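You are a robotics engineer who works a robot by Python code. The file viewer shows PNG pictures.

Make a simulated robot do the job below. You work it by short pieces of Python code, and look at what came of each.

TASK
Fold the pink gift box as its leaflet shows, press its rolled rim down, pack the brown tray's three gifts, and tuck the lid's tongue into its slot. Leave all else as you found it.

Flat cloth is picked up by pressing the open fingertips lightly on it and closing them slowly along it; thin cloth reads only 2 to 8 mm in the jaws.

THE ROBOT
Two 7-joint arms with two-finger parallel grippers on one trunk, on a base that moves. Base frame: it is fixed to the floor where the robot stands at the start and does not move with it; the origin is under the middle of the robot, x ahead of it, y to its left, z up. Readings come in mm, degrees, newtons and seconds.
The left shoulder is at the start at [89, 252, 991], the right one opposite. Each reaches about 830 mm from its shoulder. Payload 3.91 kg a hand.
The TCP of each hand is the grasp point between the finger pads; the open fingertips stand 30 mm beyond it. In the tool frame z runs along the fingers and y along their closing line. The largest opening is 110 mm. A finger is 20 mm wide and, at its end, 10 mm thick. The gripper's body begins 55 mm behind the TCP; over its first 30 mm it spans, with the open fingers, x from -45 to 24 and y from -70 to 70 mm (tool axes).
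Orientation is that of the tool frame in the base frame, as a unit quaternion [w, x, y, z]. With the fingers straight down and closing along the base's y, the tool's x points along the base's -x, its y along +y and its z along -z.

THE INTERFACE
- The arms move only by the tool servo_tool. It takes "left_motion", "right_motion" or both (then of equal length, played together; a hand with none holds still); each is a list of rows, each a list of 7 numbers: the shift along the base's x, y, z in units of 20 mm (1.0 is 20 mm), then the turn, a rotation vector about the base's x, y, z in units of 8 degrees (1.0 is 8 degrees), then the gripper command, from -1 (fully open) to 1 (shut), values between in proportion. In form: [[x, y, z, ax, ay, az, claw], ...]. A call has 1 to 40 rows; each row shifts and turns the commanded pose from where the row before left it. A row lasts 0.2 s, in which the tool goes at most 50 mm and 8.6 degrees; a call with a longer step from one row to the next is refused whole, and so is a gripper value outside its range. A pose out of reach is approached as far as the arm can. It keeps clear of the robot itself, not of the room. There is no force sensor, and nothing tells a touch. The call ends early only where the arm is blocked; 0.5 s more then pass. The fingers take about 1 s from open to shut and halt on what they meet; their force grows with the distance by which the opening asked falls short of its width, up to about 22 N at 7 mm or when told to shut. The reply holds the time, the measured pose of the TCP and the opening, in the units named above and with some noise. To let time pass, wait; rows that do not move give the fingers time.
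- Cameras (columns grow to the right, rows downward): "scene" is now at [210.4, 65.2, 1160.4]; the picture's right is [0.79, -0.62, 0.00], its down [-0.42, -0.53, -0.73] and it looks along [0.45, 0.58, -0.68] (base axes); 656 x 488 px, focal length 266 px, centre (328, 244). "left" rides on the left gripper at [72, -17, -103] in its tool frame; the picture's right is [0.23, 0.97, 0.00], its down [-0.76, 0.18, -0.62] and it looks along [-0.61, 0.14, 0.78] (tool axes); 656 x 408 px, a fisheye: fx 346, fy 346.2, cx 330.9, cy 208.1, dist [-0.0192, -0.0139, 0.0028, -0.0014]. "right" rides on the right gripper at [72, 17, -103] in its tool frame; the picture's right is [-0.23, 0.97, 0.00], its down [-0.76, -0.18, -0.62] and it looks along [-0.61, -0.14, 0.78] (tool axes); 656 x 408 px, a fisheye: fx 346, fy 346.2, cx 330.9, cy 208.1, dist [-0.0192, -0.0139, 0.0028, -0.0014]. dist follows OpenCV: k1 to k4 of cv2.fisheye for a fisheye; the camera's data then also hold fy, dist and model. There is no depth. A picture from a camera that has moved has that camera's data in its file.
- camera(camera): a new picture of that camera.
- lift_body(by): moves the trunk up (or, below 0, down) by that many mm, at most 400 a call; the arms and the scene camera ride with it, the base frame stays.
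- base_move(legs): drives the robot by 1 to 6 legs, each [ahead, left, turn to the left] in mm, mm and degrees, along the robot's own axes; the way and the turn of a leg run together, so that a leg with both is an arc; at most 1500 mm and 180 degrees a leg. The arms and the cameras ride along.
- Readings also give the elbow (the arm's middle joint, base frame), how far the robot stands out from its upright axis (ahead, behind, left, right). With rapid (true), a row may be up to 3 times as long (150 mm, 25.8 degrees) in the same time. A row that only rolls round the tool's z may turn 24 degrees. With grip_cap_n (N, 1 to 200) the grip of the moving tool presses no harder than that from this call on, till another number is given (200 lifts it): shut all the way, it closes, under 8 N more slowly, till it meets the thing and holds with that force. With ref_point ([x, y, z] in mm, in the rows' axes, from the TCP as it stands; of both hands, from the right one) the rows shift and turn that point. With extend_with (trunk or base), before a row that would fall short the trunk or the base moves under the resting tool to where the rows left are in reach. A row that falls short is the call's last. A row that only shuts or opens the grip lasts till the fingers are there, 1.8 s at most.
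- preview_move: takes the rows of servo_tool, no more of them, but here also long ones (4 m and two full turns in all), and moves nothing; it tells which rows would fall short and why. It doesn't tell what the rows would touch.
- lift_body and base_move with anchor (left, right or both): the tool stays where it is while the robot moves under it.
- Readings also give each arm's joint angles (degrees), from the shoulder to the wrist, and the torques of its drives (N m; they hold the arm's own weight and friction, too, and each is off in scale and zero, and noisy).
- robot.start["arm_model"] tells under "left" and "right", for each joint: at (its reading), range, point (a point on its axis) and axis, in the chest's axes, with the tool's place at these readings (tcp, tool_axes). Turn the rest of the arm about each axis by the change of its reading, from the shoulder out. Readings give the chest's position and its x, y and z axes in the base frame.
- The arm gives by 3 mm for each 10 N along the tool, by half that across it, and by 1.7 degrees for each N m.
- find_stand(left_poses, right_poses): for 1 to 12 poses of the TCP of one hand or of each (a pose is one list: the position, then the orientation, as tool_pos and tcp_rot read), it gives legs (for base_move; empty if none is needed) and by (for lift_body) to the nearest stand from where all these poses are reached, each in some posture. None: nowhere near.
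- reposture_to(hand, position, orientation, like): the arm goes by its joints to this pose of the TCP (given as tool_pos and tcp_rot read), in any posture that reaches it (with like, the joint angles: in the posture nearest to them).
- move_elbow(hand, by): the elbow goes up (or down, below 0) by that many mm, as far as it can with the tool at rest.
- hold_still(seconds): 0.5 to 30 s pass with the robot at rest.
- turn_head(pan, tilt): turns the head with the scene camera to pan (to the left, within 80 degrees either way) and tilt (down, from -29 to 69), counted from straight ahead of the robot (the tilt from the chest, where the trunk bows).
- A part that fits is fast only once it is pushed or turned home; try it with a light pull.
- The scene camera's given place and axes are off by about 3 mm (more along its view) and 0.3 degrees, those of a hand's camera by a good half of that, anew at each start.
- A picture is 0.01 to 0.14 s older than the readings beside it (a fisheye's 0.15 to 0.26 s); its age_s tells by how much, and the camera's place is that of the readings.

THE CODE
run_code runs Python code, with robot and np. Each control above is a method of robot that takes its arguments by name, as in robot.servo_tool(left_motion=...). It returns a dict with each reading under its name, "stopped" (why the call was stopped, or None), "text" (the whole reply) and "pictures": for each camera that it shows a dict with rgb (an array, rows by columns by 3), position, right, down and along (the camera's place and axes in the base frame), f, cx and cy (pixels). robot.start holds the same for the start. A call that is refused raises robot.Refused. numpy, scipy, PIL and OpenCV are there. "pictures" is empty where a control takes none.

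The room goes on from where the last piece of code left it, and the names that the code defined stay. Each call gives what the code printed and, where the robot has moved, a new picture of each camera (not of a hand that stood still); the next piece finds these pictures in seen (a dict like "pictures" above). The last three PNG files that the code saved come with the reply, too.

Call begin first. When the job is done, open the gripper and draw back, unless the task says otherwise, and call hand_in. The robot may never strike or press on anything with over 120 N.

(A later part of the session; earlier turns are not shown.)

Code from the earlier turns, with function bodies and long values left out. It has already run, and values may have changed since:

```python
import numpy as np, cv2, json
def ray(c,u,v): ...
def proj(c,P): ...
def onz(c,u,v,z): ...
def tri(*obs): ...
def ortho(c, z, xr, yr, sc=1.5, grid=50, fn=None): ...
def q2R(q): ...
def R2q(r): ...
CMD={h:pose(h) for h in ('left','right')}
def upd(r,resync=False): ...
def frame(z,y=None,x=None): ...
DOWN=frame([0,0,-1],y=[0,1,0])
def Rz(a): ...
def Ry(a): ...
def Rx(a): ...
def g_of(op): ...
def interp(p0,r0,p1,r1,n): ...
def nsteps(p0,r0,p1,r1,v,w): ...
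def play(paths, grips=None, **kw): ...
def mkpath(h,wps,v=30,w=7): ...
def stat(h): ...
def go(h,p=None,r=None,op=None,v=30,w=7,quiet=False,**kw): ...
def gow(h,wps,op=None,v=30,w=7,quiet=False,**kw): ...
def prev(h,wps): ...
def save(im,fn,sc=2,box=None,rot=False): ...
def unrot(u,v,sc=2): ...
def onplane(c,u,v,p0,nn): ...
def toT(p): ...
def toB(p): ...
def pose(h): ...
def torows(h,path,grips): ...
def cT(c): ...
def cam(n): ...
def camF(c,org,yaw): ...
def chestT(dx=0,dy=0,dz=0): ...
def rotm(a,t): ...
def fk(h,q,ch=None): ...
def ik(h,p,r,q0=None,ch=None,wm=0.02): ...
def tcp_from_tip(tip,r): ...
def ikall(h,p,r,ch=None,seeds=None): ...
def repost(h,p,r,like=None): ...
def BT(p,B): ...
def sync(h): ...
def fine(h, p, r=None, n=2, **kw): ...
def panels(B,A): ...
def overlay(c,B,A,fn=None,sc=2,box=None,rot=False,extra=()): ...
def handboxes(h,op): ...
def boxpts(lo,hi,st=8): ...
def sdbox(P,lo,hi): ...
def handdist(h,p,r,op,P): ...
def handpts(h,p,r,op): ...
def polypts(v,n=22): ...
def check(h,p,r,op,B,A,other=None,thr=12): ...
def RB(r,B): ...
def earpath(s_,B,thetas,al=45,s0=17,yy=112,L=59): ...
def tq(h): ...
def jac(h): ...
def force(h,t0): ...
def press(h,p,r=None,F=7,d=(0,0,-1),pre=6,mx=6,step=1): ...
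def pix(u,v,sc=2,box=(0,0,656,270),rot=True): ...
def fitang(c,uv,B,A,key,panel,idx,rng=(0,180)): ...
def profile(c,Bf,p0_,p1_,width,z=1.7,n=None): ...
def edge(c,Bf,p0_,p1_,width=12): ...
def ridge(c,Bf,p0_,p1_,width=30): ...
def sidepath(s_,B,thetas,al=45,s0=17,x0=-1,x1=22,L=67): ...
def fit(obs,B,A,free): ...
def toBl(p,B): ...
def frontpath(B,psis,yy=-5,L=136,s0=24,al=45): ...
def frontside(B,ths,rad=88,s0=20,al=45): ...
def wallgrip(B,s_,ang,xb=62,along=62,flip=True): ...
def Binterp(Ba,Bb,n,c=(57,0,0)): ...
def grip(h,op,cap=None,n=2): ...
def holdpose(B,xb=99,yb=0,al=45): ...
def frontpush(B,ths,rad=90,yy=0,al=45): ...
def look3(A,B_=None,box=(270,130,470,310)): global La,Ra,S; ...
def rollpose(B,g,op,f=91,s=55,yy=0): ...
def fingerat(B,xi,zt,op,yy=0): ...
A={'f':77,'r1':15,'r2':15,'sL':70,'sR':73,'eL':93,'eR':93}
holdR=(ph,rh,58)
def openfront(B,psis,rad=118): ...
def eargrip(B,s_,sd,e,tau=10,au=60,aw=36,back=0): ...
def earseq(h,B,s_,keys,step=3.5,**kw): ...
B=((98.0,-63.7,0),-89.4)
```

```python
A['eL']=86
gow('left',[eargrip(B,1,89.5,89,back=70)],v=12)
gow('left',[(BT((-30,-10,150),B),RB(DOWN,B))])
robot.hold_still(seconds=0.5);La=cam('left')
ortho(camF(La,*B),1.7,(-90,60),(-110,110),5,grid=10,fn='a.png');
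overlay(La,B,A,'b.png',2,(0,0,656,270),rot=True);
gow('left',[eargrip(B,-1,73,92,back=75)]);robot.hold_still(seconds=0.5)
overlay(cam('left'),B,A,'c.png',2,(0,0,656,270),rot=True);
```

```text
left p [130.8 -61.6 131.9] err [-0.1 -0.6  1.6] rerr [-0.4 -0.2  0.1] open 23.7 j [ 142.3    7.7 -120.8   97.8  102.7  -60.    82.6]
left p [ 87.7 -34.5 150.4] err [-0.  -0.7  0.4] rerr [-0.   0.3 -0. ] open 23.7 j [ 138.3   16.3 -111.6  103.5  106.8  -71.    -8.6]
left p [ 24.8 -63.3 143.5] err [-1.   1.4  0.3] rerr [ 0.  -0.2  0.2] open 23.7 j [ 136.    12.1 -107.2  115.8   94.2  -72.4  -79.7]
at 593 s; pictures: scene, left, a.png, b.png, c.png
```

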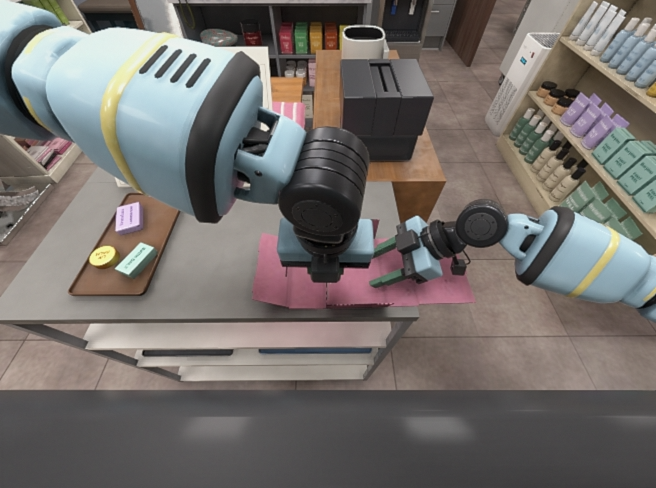

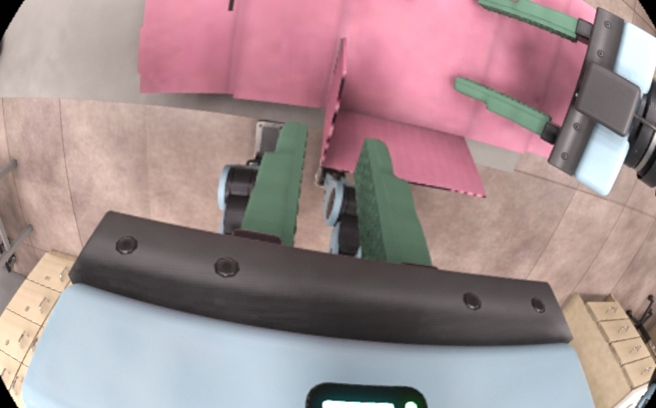

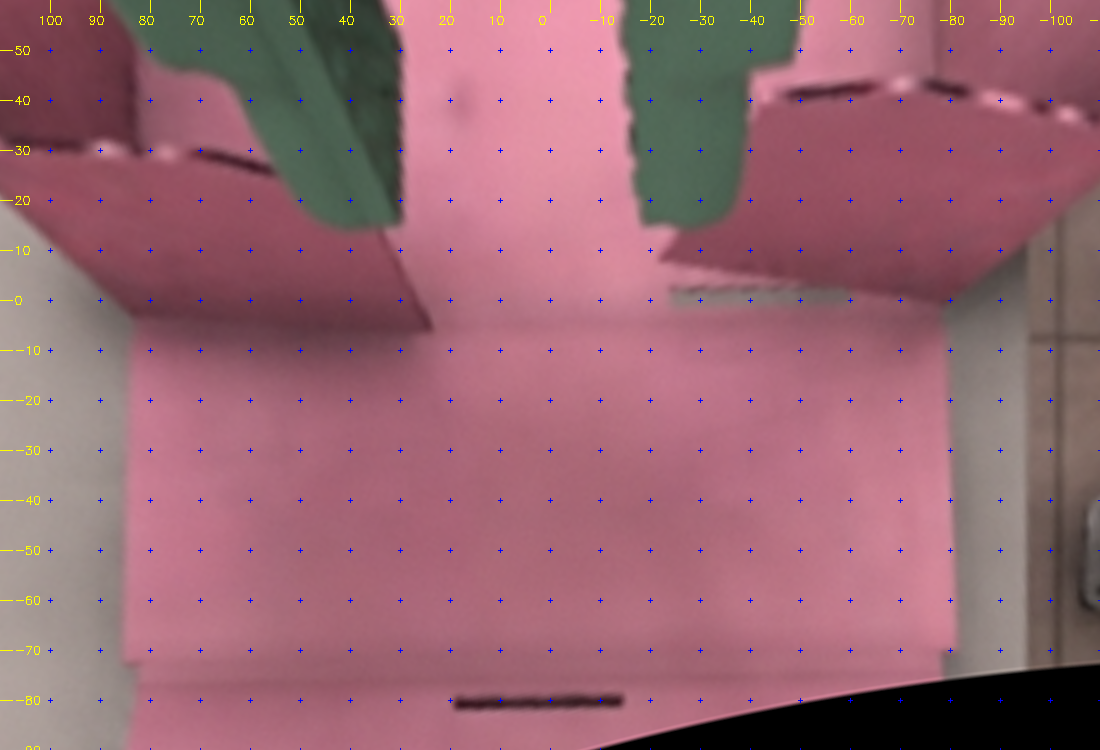

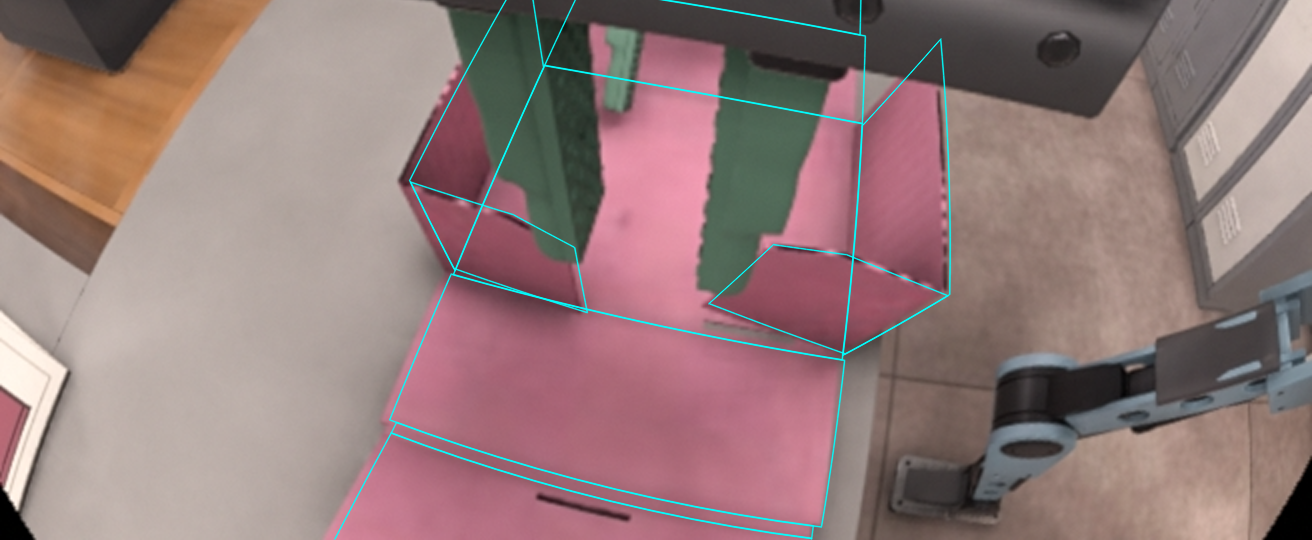

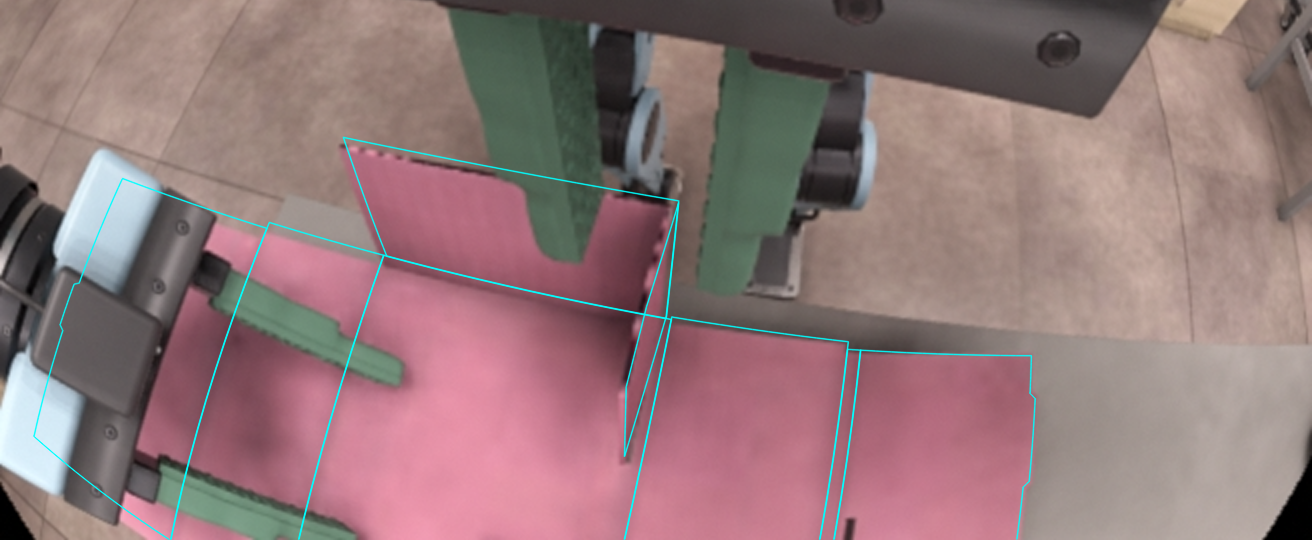

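```python
B=((99.4,-63.5,0),-88.9)
print(check('left',*eargrip(B,-1,116,2),2,B,{**A,'sR':116,'eR':2},holdR))
gow('left',[eargrip(B,-1,73,92)],v=8)
grip('left',0)
earseq('left',B,-1,[(73,92),(75,60),(78,30),(83,10),(90,3)])
A.update({'sR':90,'eR':3});look3(A,box=(230,150,430,330))
```

```text
['earR~fin- 0.9', 'OTHER tip- 108']
left p [ 35.3 -64.6  68.1] err [-1.  -0.1 -0.7] rerr [-0.1 -0.  -0.2] open 23.7 j [ 129.3    9.9 -113.7  112.7   85.3  -67.5  -78.1]
left opening 1.7
left p [ 19.6 -27.   62.2] err [-1.   0.6  1.3] rerr [-0.1 -0.   0. ] open 1.7 j [ 120.6   25.3 -108.   119.5   83.4  -64.     3. ]
at 604 s; pictures: scene, left, a.png, b.png, c.png
```

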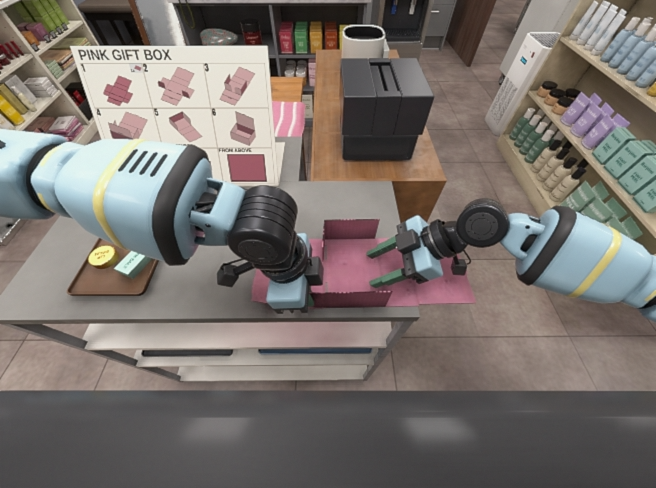

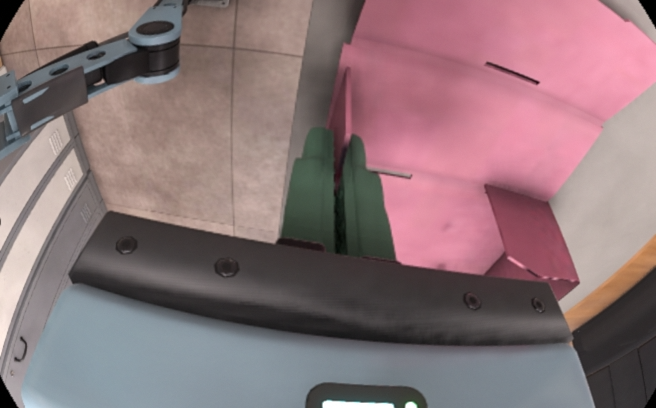

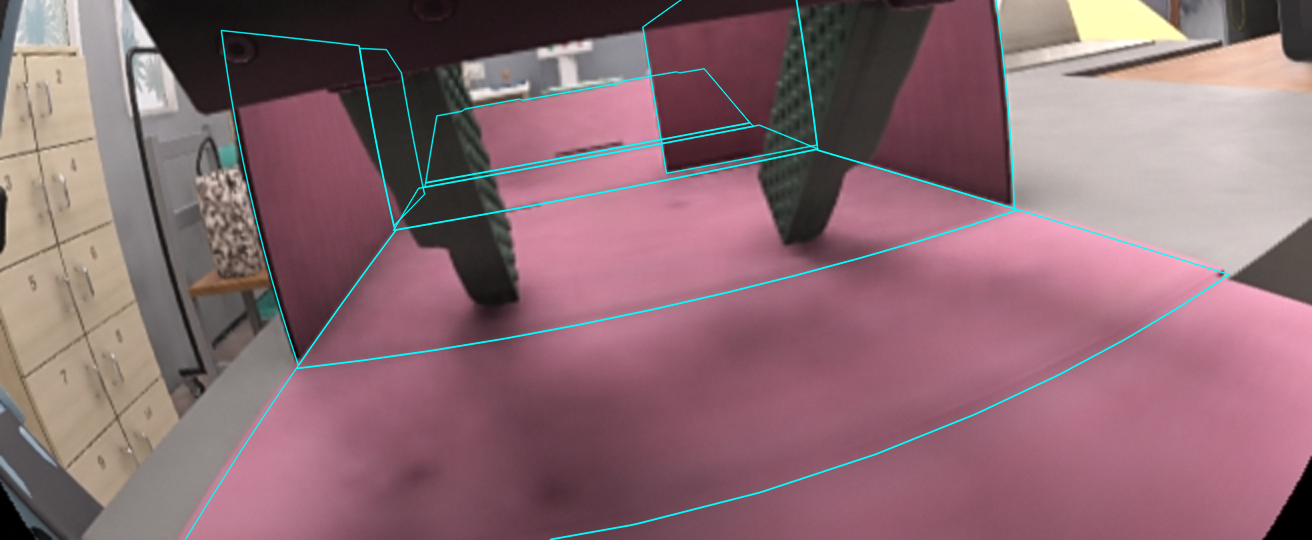

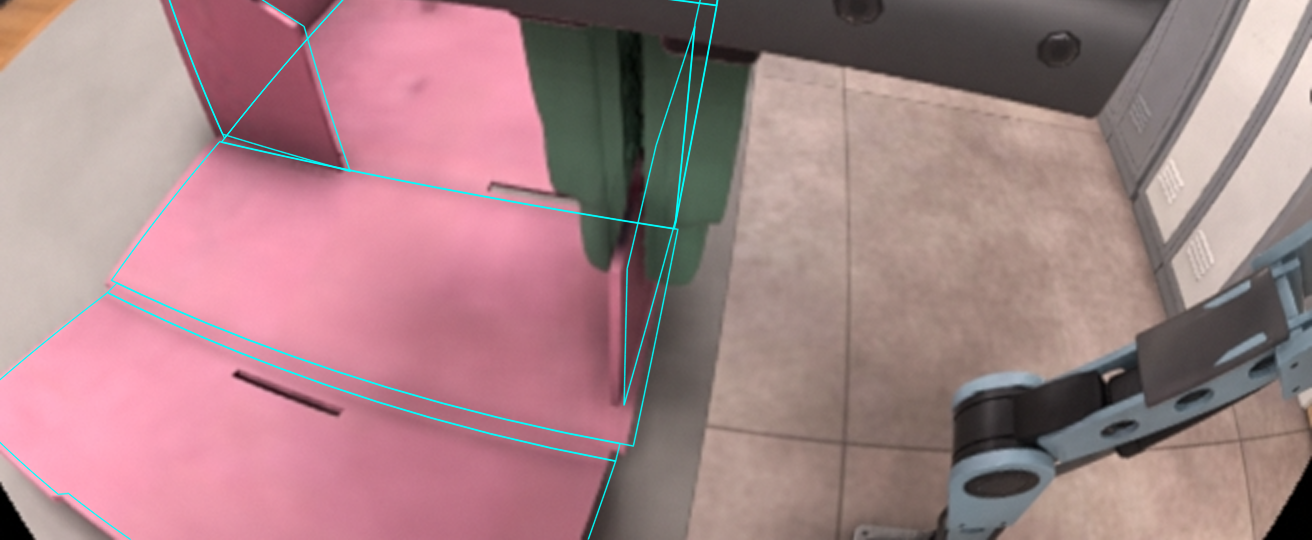

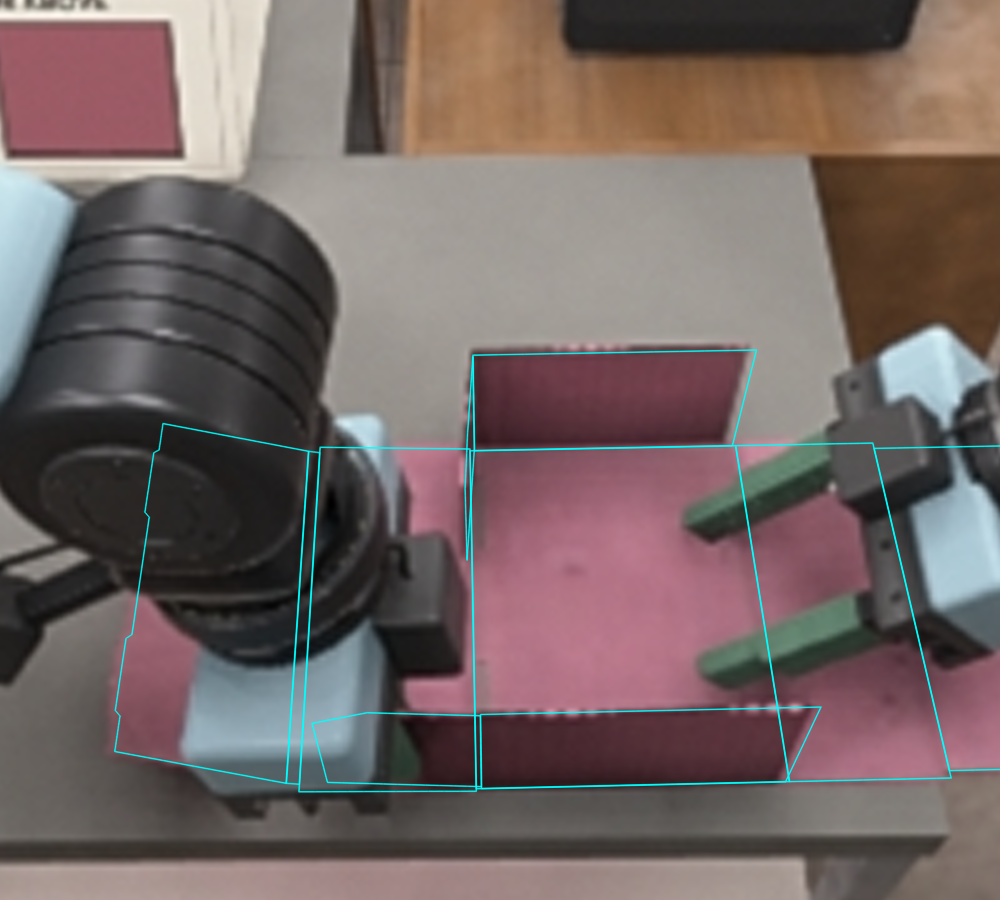

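```python
earseq('left',B,-1,[(90,3),(100,2),(115,1.5)],step=2.5)
robot.hold_still(seconds=20)
overlay(cam('right'),B,{**A,'sR':115},'a.png',2,(0,0,656,270),rot=True);
earseq('left',B,-1,[(115,1.5),(90,3)],step=2.5)
grip('left',24);robot.hold_still(seconds=2)
overlay(cam('right'),B,A,'b.png',2,(0,0,656,270),rot=True);
overlay(cam('left'),B,A,'c.png',2,(0,0,656,270),rot=True);
```

```text
left p [ 44.4 -26.8  54.6] err [-0.5  0.2 -0.3] rerr [-0.2  0.1 -0. ] open 1.7 j [ 112.7   23.1 -102.2   96.9  112.   -74.1  -20.1]
left p [ 20.5 -27.3  61. ] err [-0.1  0.3  0.1] rerr [-0.2  0.   0.1] open 1.7 j [ 120.9   25.1 -108.9  119.3   83.5  -63.1    3.2]
left opening 23.8
at 633 s; pictures: scene, left, a.png, b.png, c.png
```

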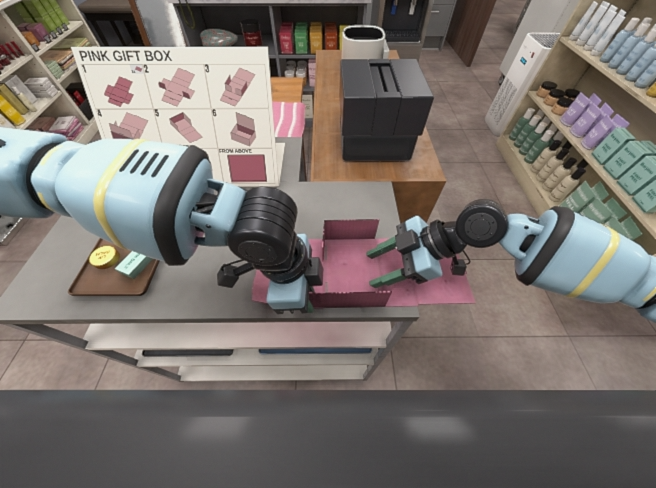

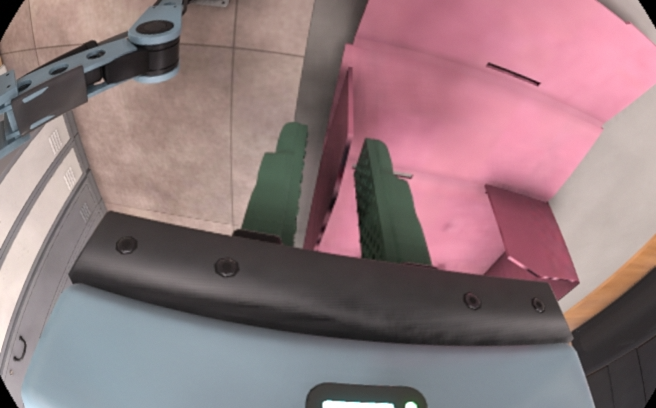

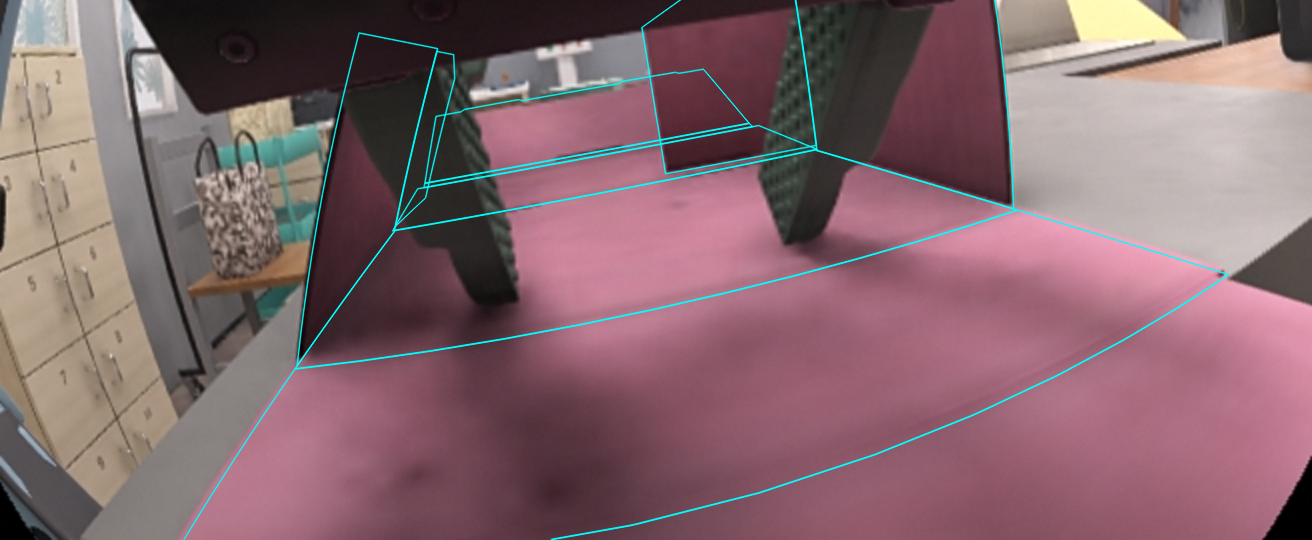

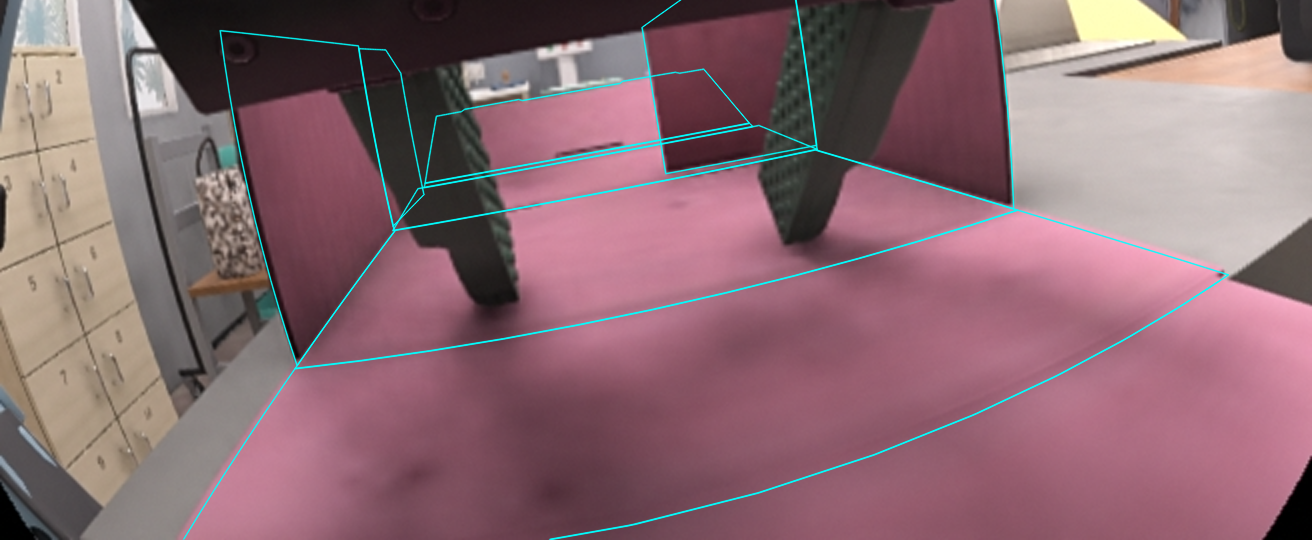

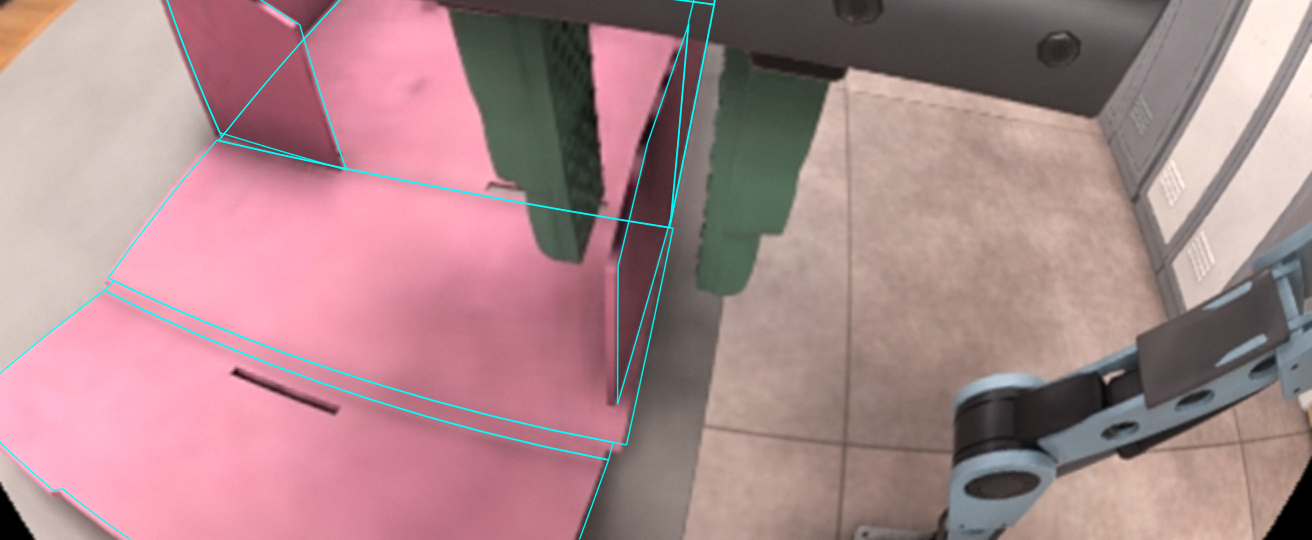

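```python
grip('left',0)
earseq('left',B,-1,[(90,3),(89.5,60),(89.5,114)])
robot.hold_still(seconds=15)
earseq('left',B,-1,[(89.5,114),(89.5,89)])
grip('left',24)
gow('left',[eargrip(B,-1,89.5,89,back=70)],v=12)
gow('left',[(BT((-30,-10,150),B),RB(DOWN,B))],op=40)
A.update({'sR':90,'eR':87});look3(A,box=(230,150,430,330))
ortho(camF(La,*B),1.7,(-90,60),(-110,110),5,grid=10,fn='a.png');
```

```text
left opening 1.7
left p [ 52.8 -76.4  60.7] err [ 0.8  1.1 -0.5] rerr [0.2 0.  0.4] open 1.8 j [ 117.9    8.3 -104.7   95.1   98.   -80.  -117.3]
left p [ 55.4 -61.6  59.9] err [ 0.6  0.6 -1.3] rerr [ 0.  -0.2  0.3] open 1.8 j [ 119.5   13.1 -105.8   98.8   99.2  -75.1  -94.5]
left opening 23.6
left p [ 66.9 -61.6 128.9] err [ 0.5  0.2 -1.4] rerr [-0.   0.3  0.3] open 23.6 j [ 124.4   13.9 -100.7   97.5  105.6  -81.3  -96.6]
left p [ 88.5 -34.5 149.7] err [-0.3 -0.8 -0.3] rerr [-0.   0.3  0.2] open 39.8 j [ 135.5   16.9 -108.9  103.1  104.6  -73.5   -7.4]
at 664 s; pictures: scene, left, b.png, c.png, a.png
```

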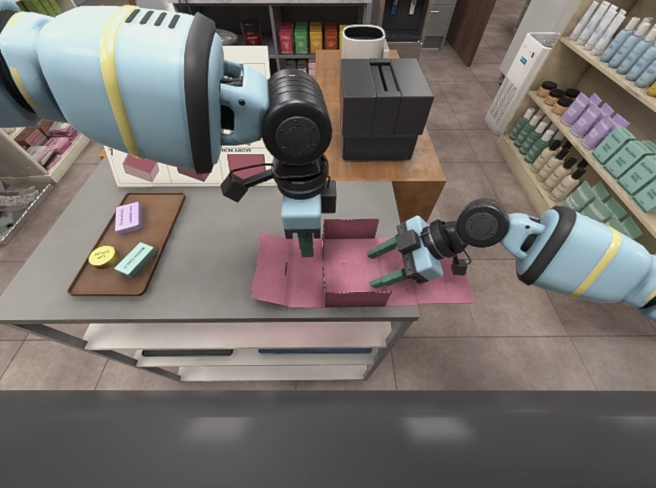

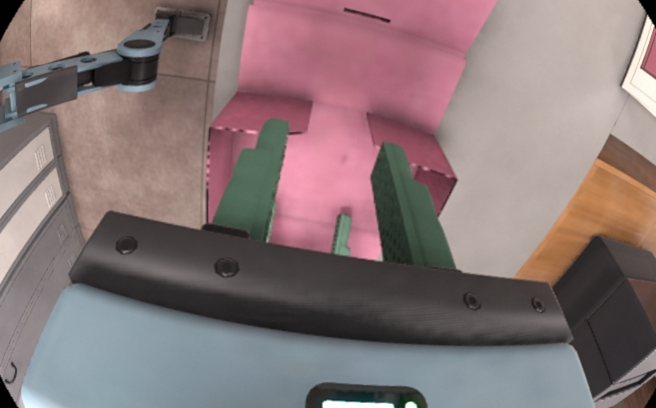

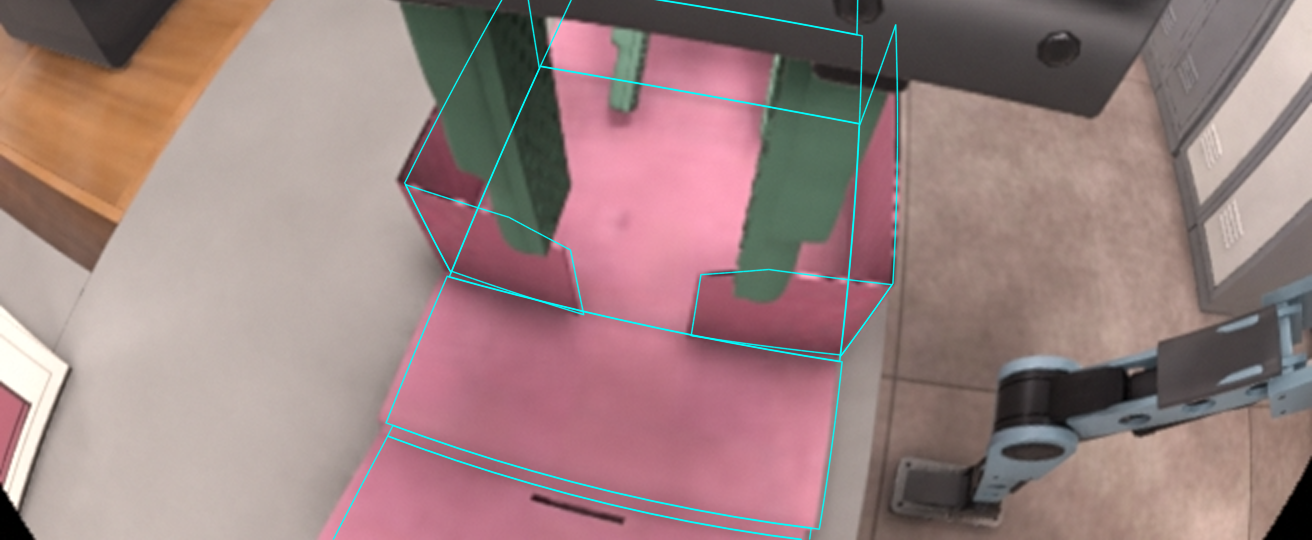

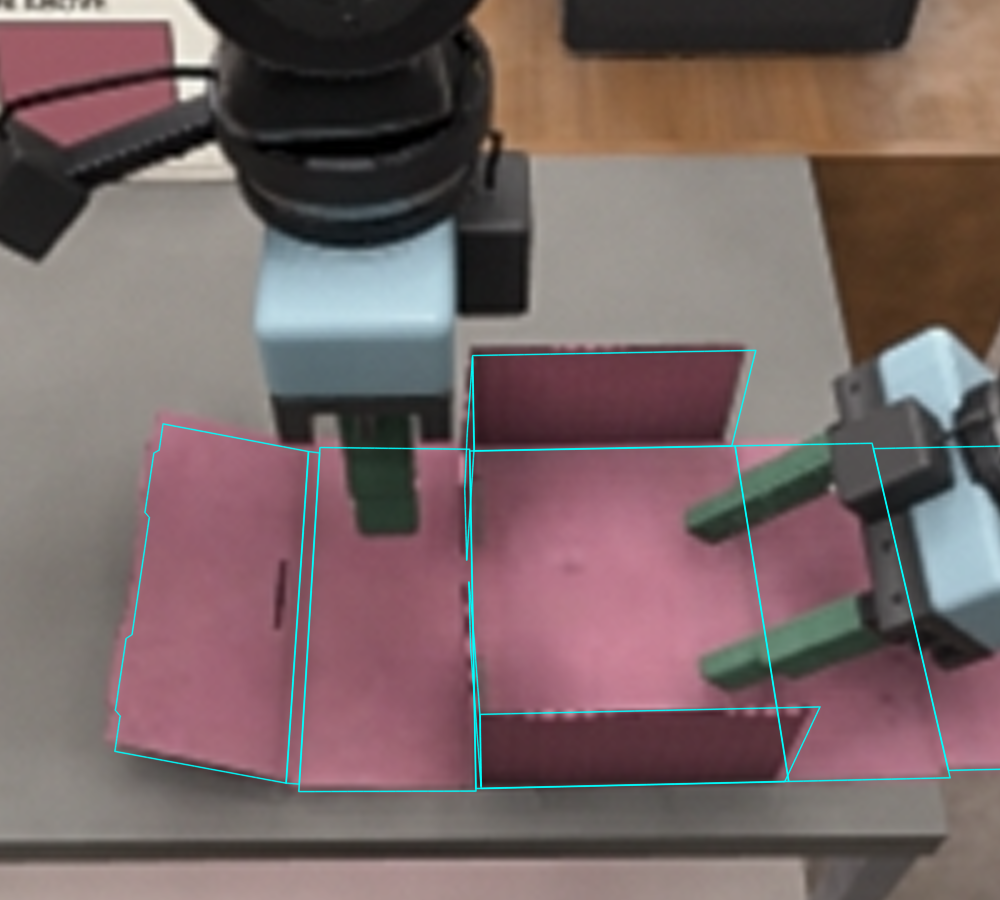

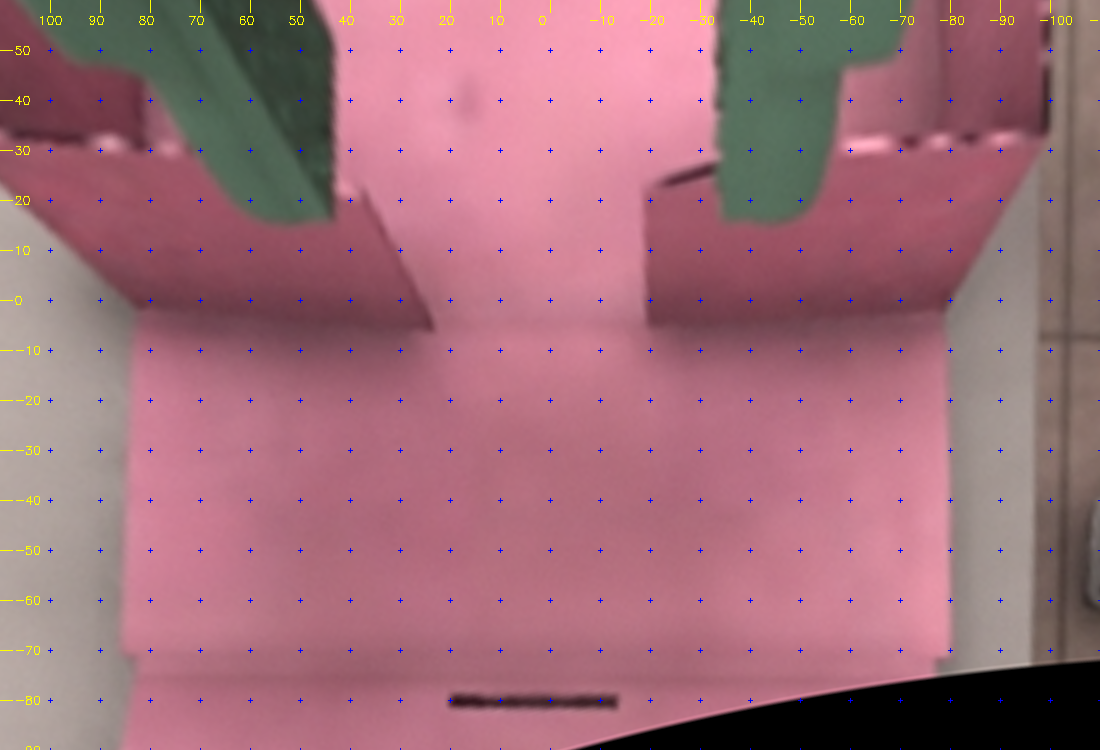

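```python
B=((100.3,-63.7,0),-89.0);A.update({'f':5,'r1':11,'r2':11})
def frontpath2(B,psis,L=134,s0=17,al=45,yy=0):
    r=Ry(-al)*DOWN; z=r.apply([0,0,1]); x=r.apply([1,0,0]); out=[]
    for th in psis:
        d=np.array([-np.cos(np.radians(th)),0,np.sin(np.radians(th))])
        U=np.array([-3.5,yy,0.3])+(L*d+s0*z if th<=90-al else (L-s0)*d)
        out.append((BT(U+10*x-30*z,B),RB(r,B)))
    return out
p0,r0=frontpath2(B,[13.5])[0];print(p0,toBl(p0+r0.apply([10,0,30]),B))
wL=[(BT((-120,0,150),B),RB(Ry(-25)*DOWN,B)),(p0+[0,35,55],r0),(p0+[0,28,2],r0),(p0,r0)]
for p_,r_ in mkpath('left',wL,v=15):
    c_=check('left',p_,r_,40,B,A,holdR,thr=15)
    if len(c_)>1: print(p_,c_)
prev('left',wL+frontpath2(B,[30,60,90,105]));
gow('left',wL[:3],v=18)
look3(A,box=(200,150,400,330))
```

```text
[97.7 86.3 33.7] [-135.9    0.     5.4]
[ 97.7 114.3  35.7] ['table~tip+ 7.4', 'OTHER tip+ 235']
[ 97.7 100.3  34.7] ['inner~tip- 13.3', 'table~tip+ 6.4', 'OTHER tip+ 221']
[97.7 86.3 33.7] ['inner~tip- 4.1', 'table~tip+ 5.4', 'OTHER tip+ 207']
every row is in reach
left p [ 98.1 115.4  35.4] err [ 0.4  1.1 -0.3] rerr [-0.1  0.4 -0.1] open 39.8 j [ 104.5   58.9 -102.2  106.8  119.   -40.   -63.8]
at 669 s; pictures: scene, left, a.png, b.png, c.png
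```

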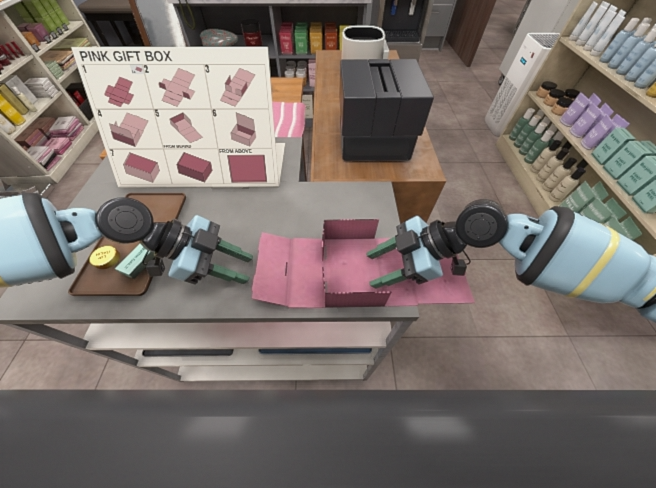

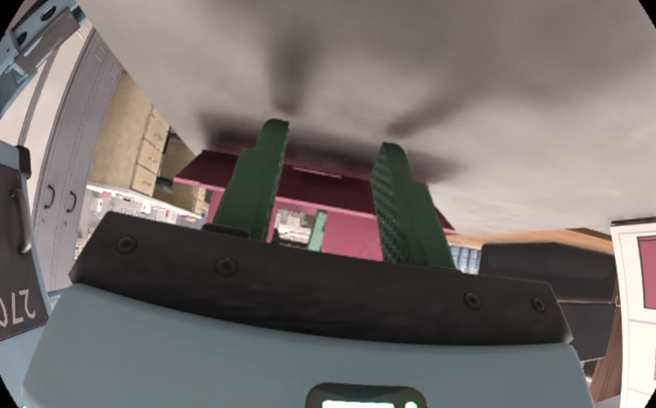

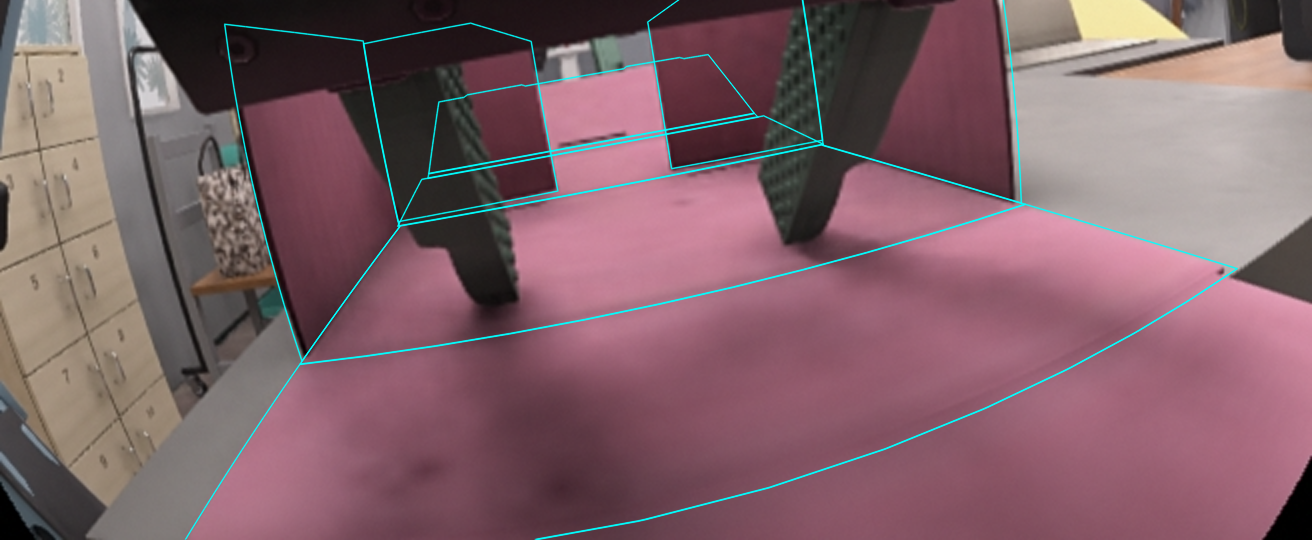

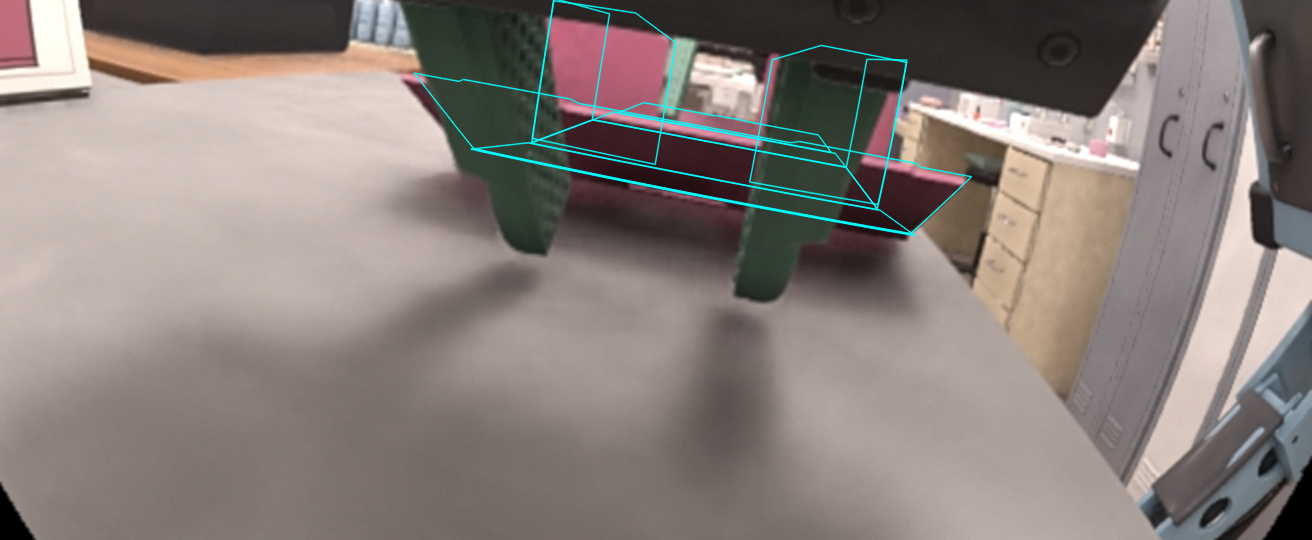

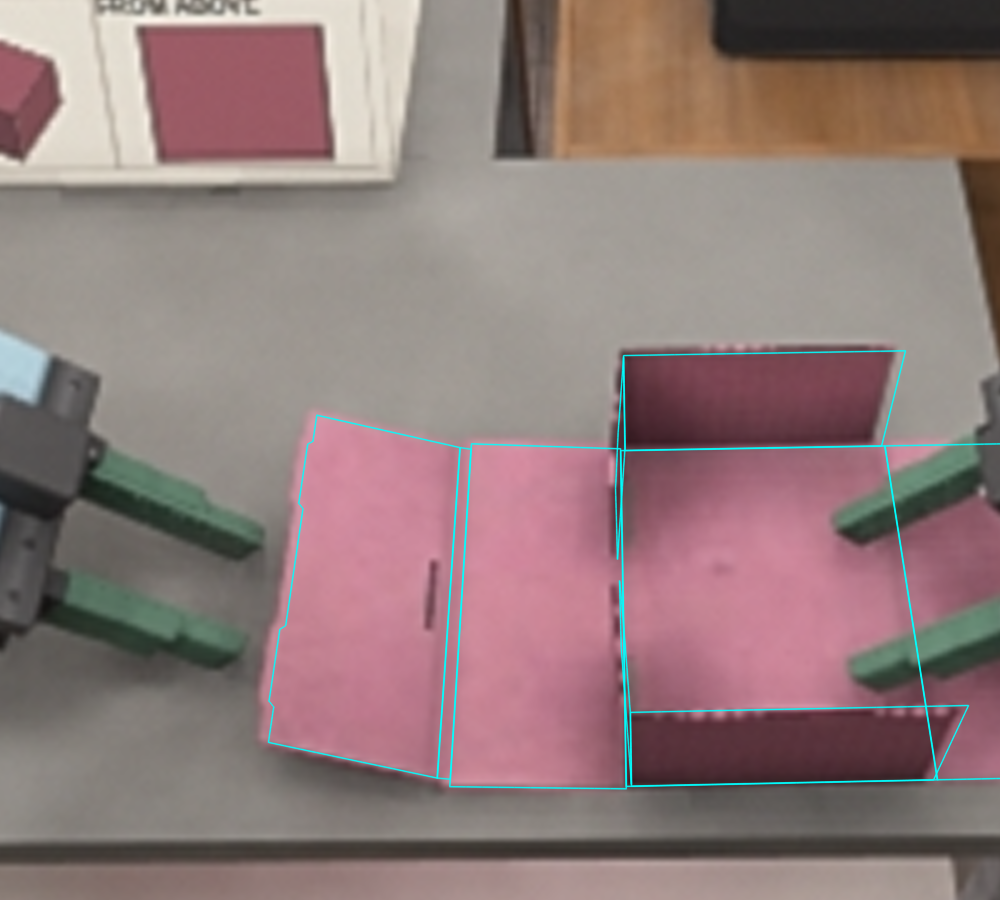

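```python
go('left',p0,r0,v=6)
play({'left':frontpath2(B,np.linspace(16,100,30))});stat('left')
robot.hold_still(seconds=4)
At={**A,'f':84,'r1':20,'r2':20,'eL':89,'eR':89};look3(At,box=(230,150,430,330))
```

```text
left p [98.6 87.4 33.9] err [0.9 1.1 0.2] rerr [-0.1  0.2 -0.1] open 39.8 j [ 104.7   55.3 -102.6  107.3  115.7  -37.8  -58.6]
left p [ 99.4 -51.2 129.8] err [-0.7  1.1  0.1] rerr [-0.1  0.2 -0.1] open 39.7 j [ 119.    36.9 -104.2  110.5  106.   -34.6  -26.6]
at 681 s; pictures: scene, left, a.png, b.png, c.png
```

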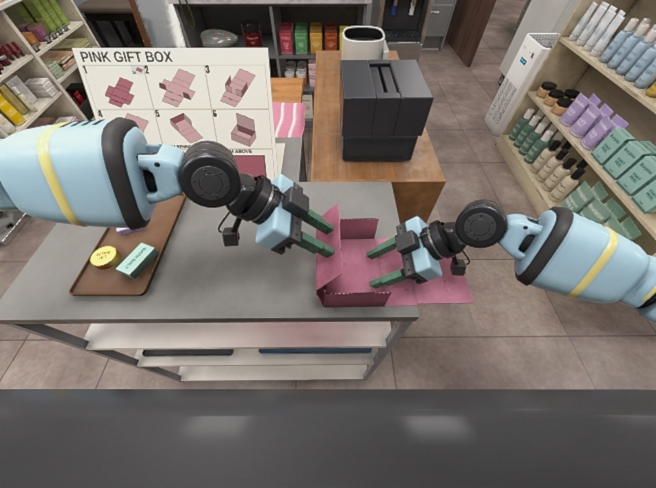

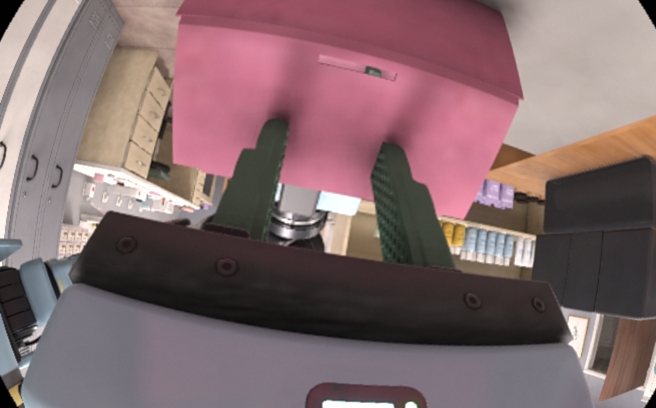

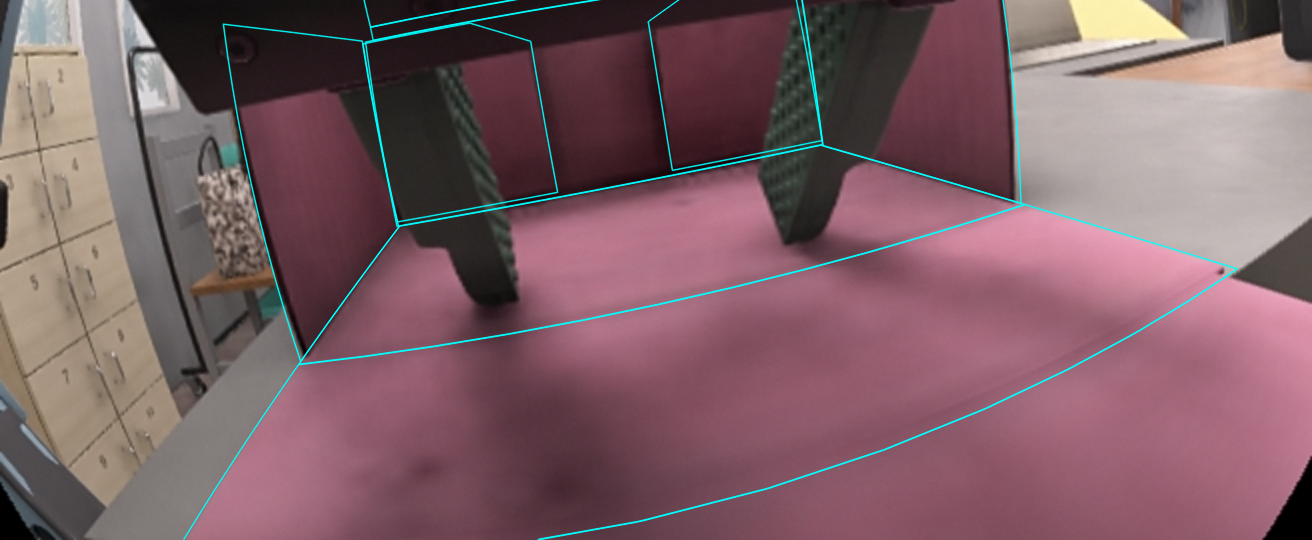

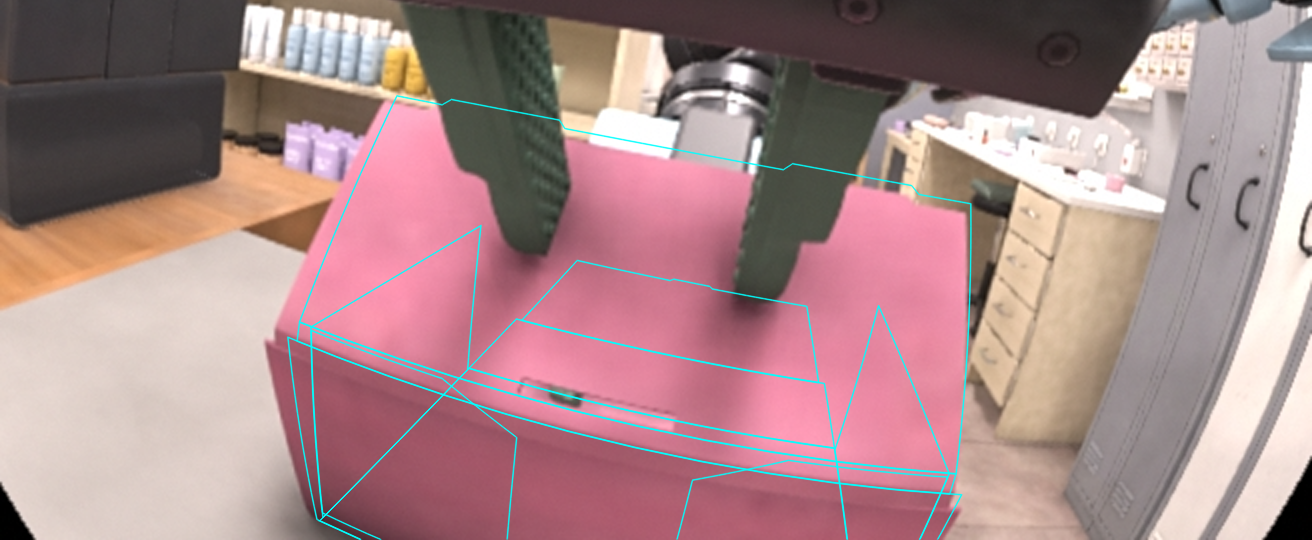

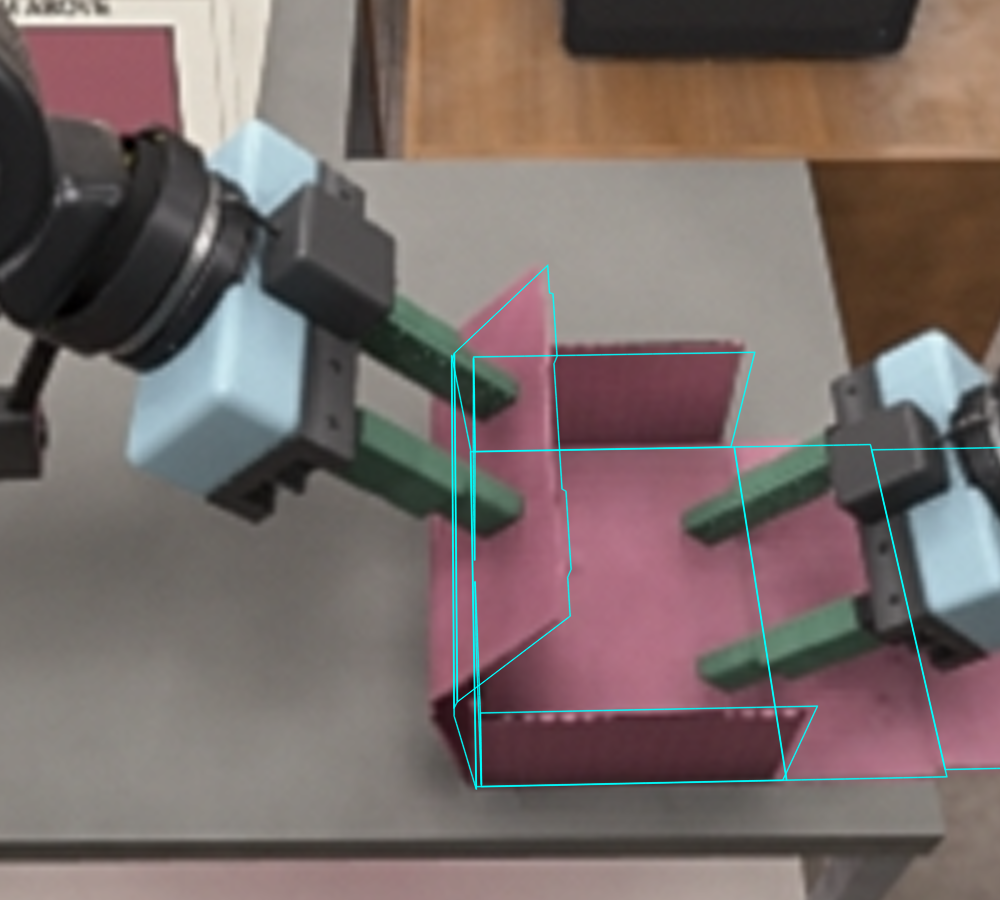

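```python
play({'left':frontpath2(B,np.linspace(95,58,9))})
go('left',CMD['left'][0]+[0,25,25],v=15)
w0=fingerat(B,-95,113,58)
gow('left',[(w0[0]+[0,30,45],Rz(-45)*Ry(-20)*DOWN),(w0[0]+[0,10,15],w0[1]),w0],op=58,v=20,grip_cap_n=200)
At={**A,'f':58,'r1':15,'r2':15};look3(At,box=(230,150,430,330))
```

```text
left p [ 97.5  56.4 136.5] err [-1.2  1.3 -2.2] rerr [-0.1  0.2 -0.1] open 39.8 j [ 117.5   54.3 -100.7  114.1  115.8  -43.   -43.9]
left p [ 96.4  61.9 141.8] err [-1.7  1.6 -1.2] rerr [ 0.1 -0.   0.2] open 57.6 j [ 139.4   30.9 -116.   110.9  103.   -70.6   74.9]
at 688 s; pictures: scene, left, a.png, b.png, c.png
```

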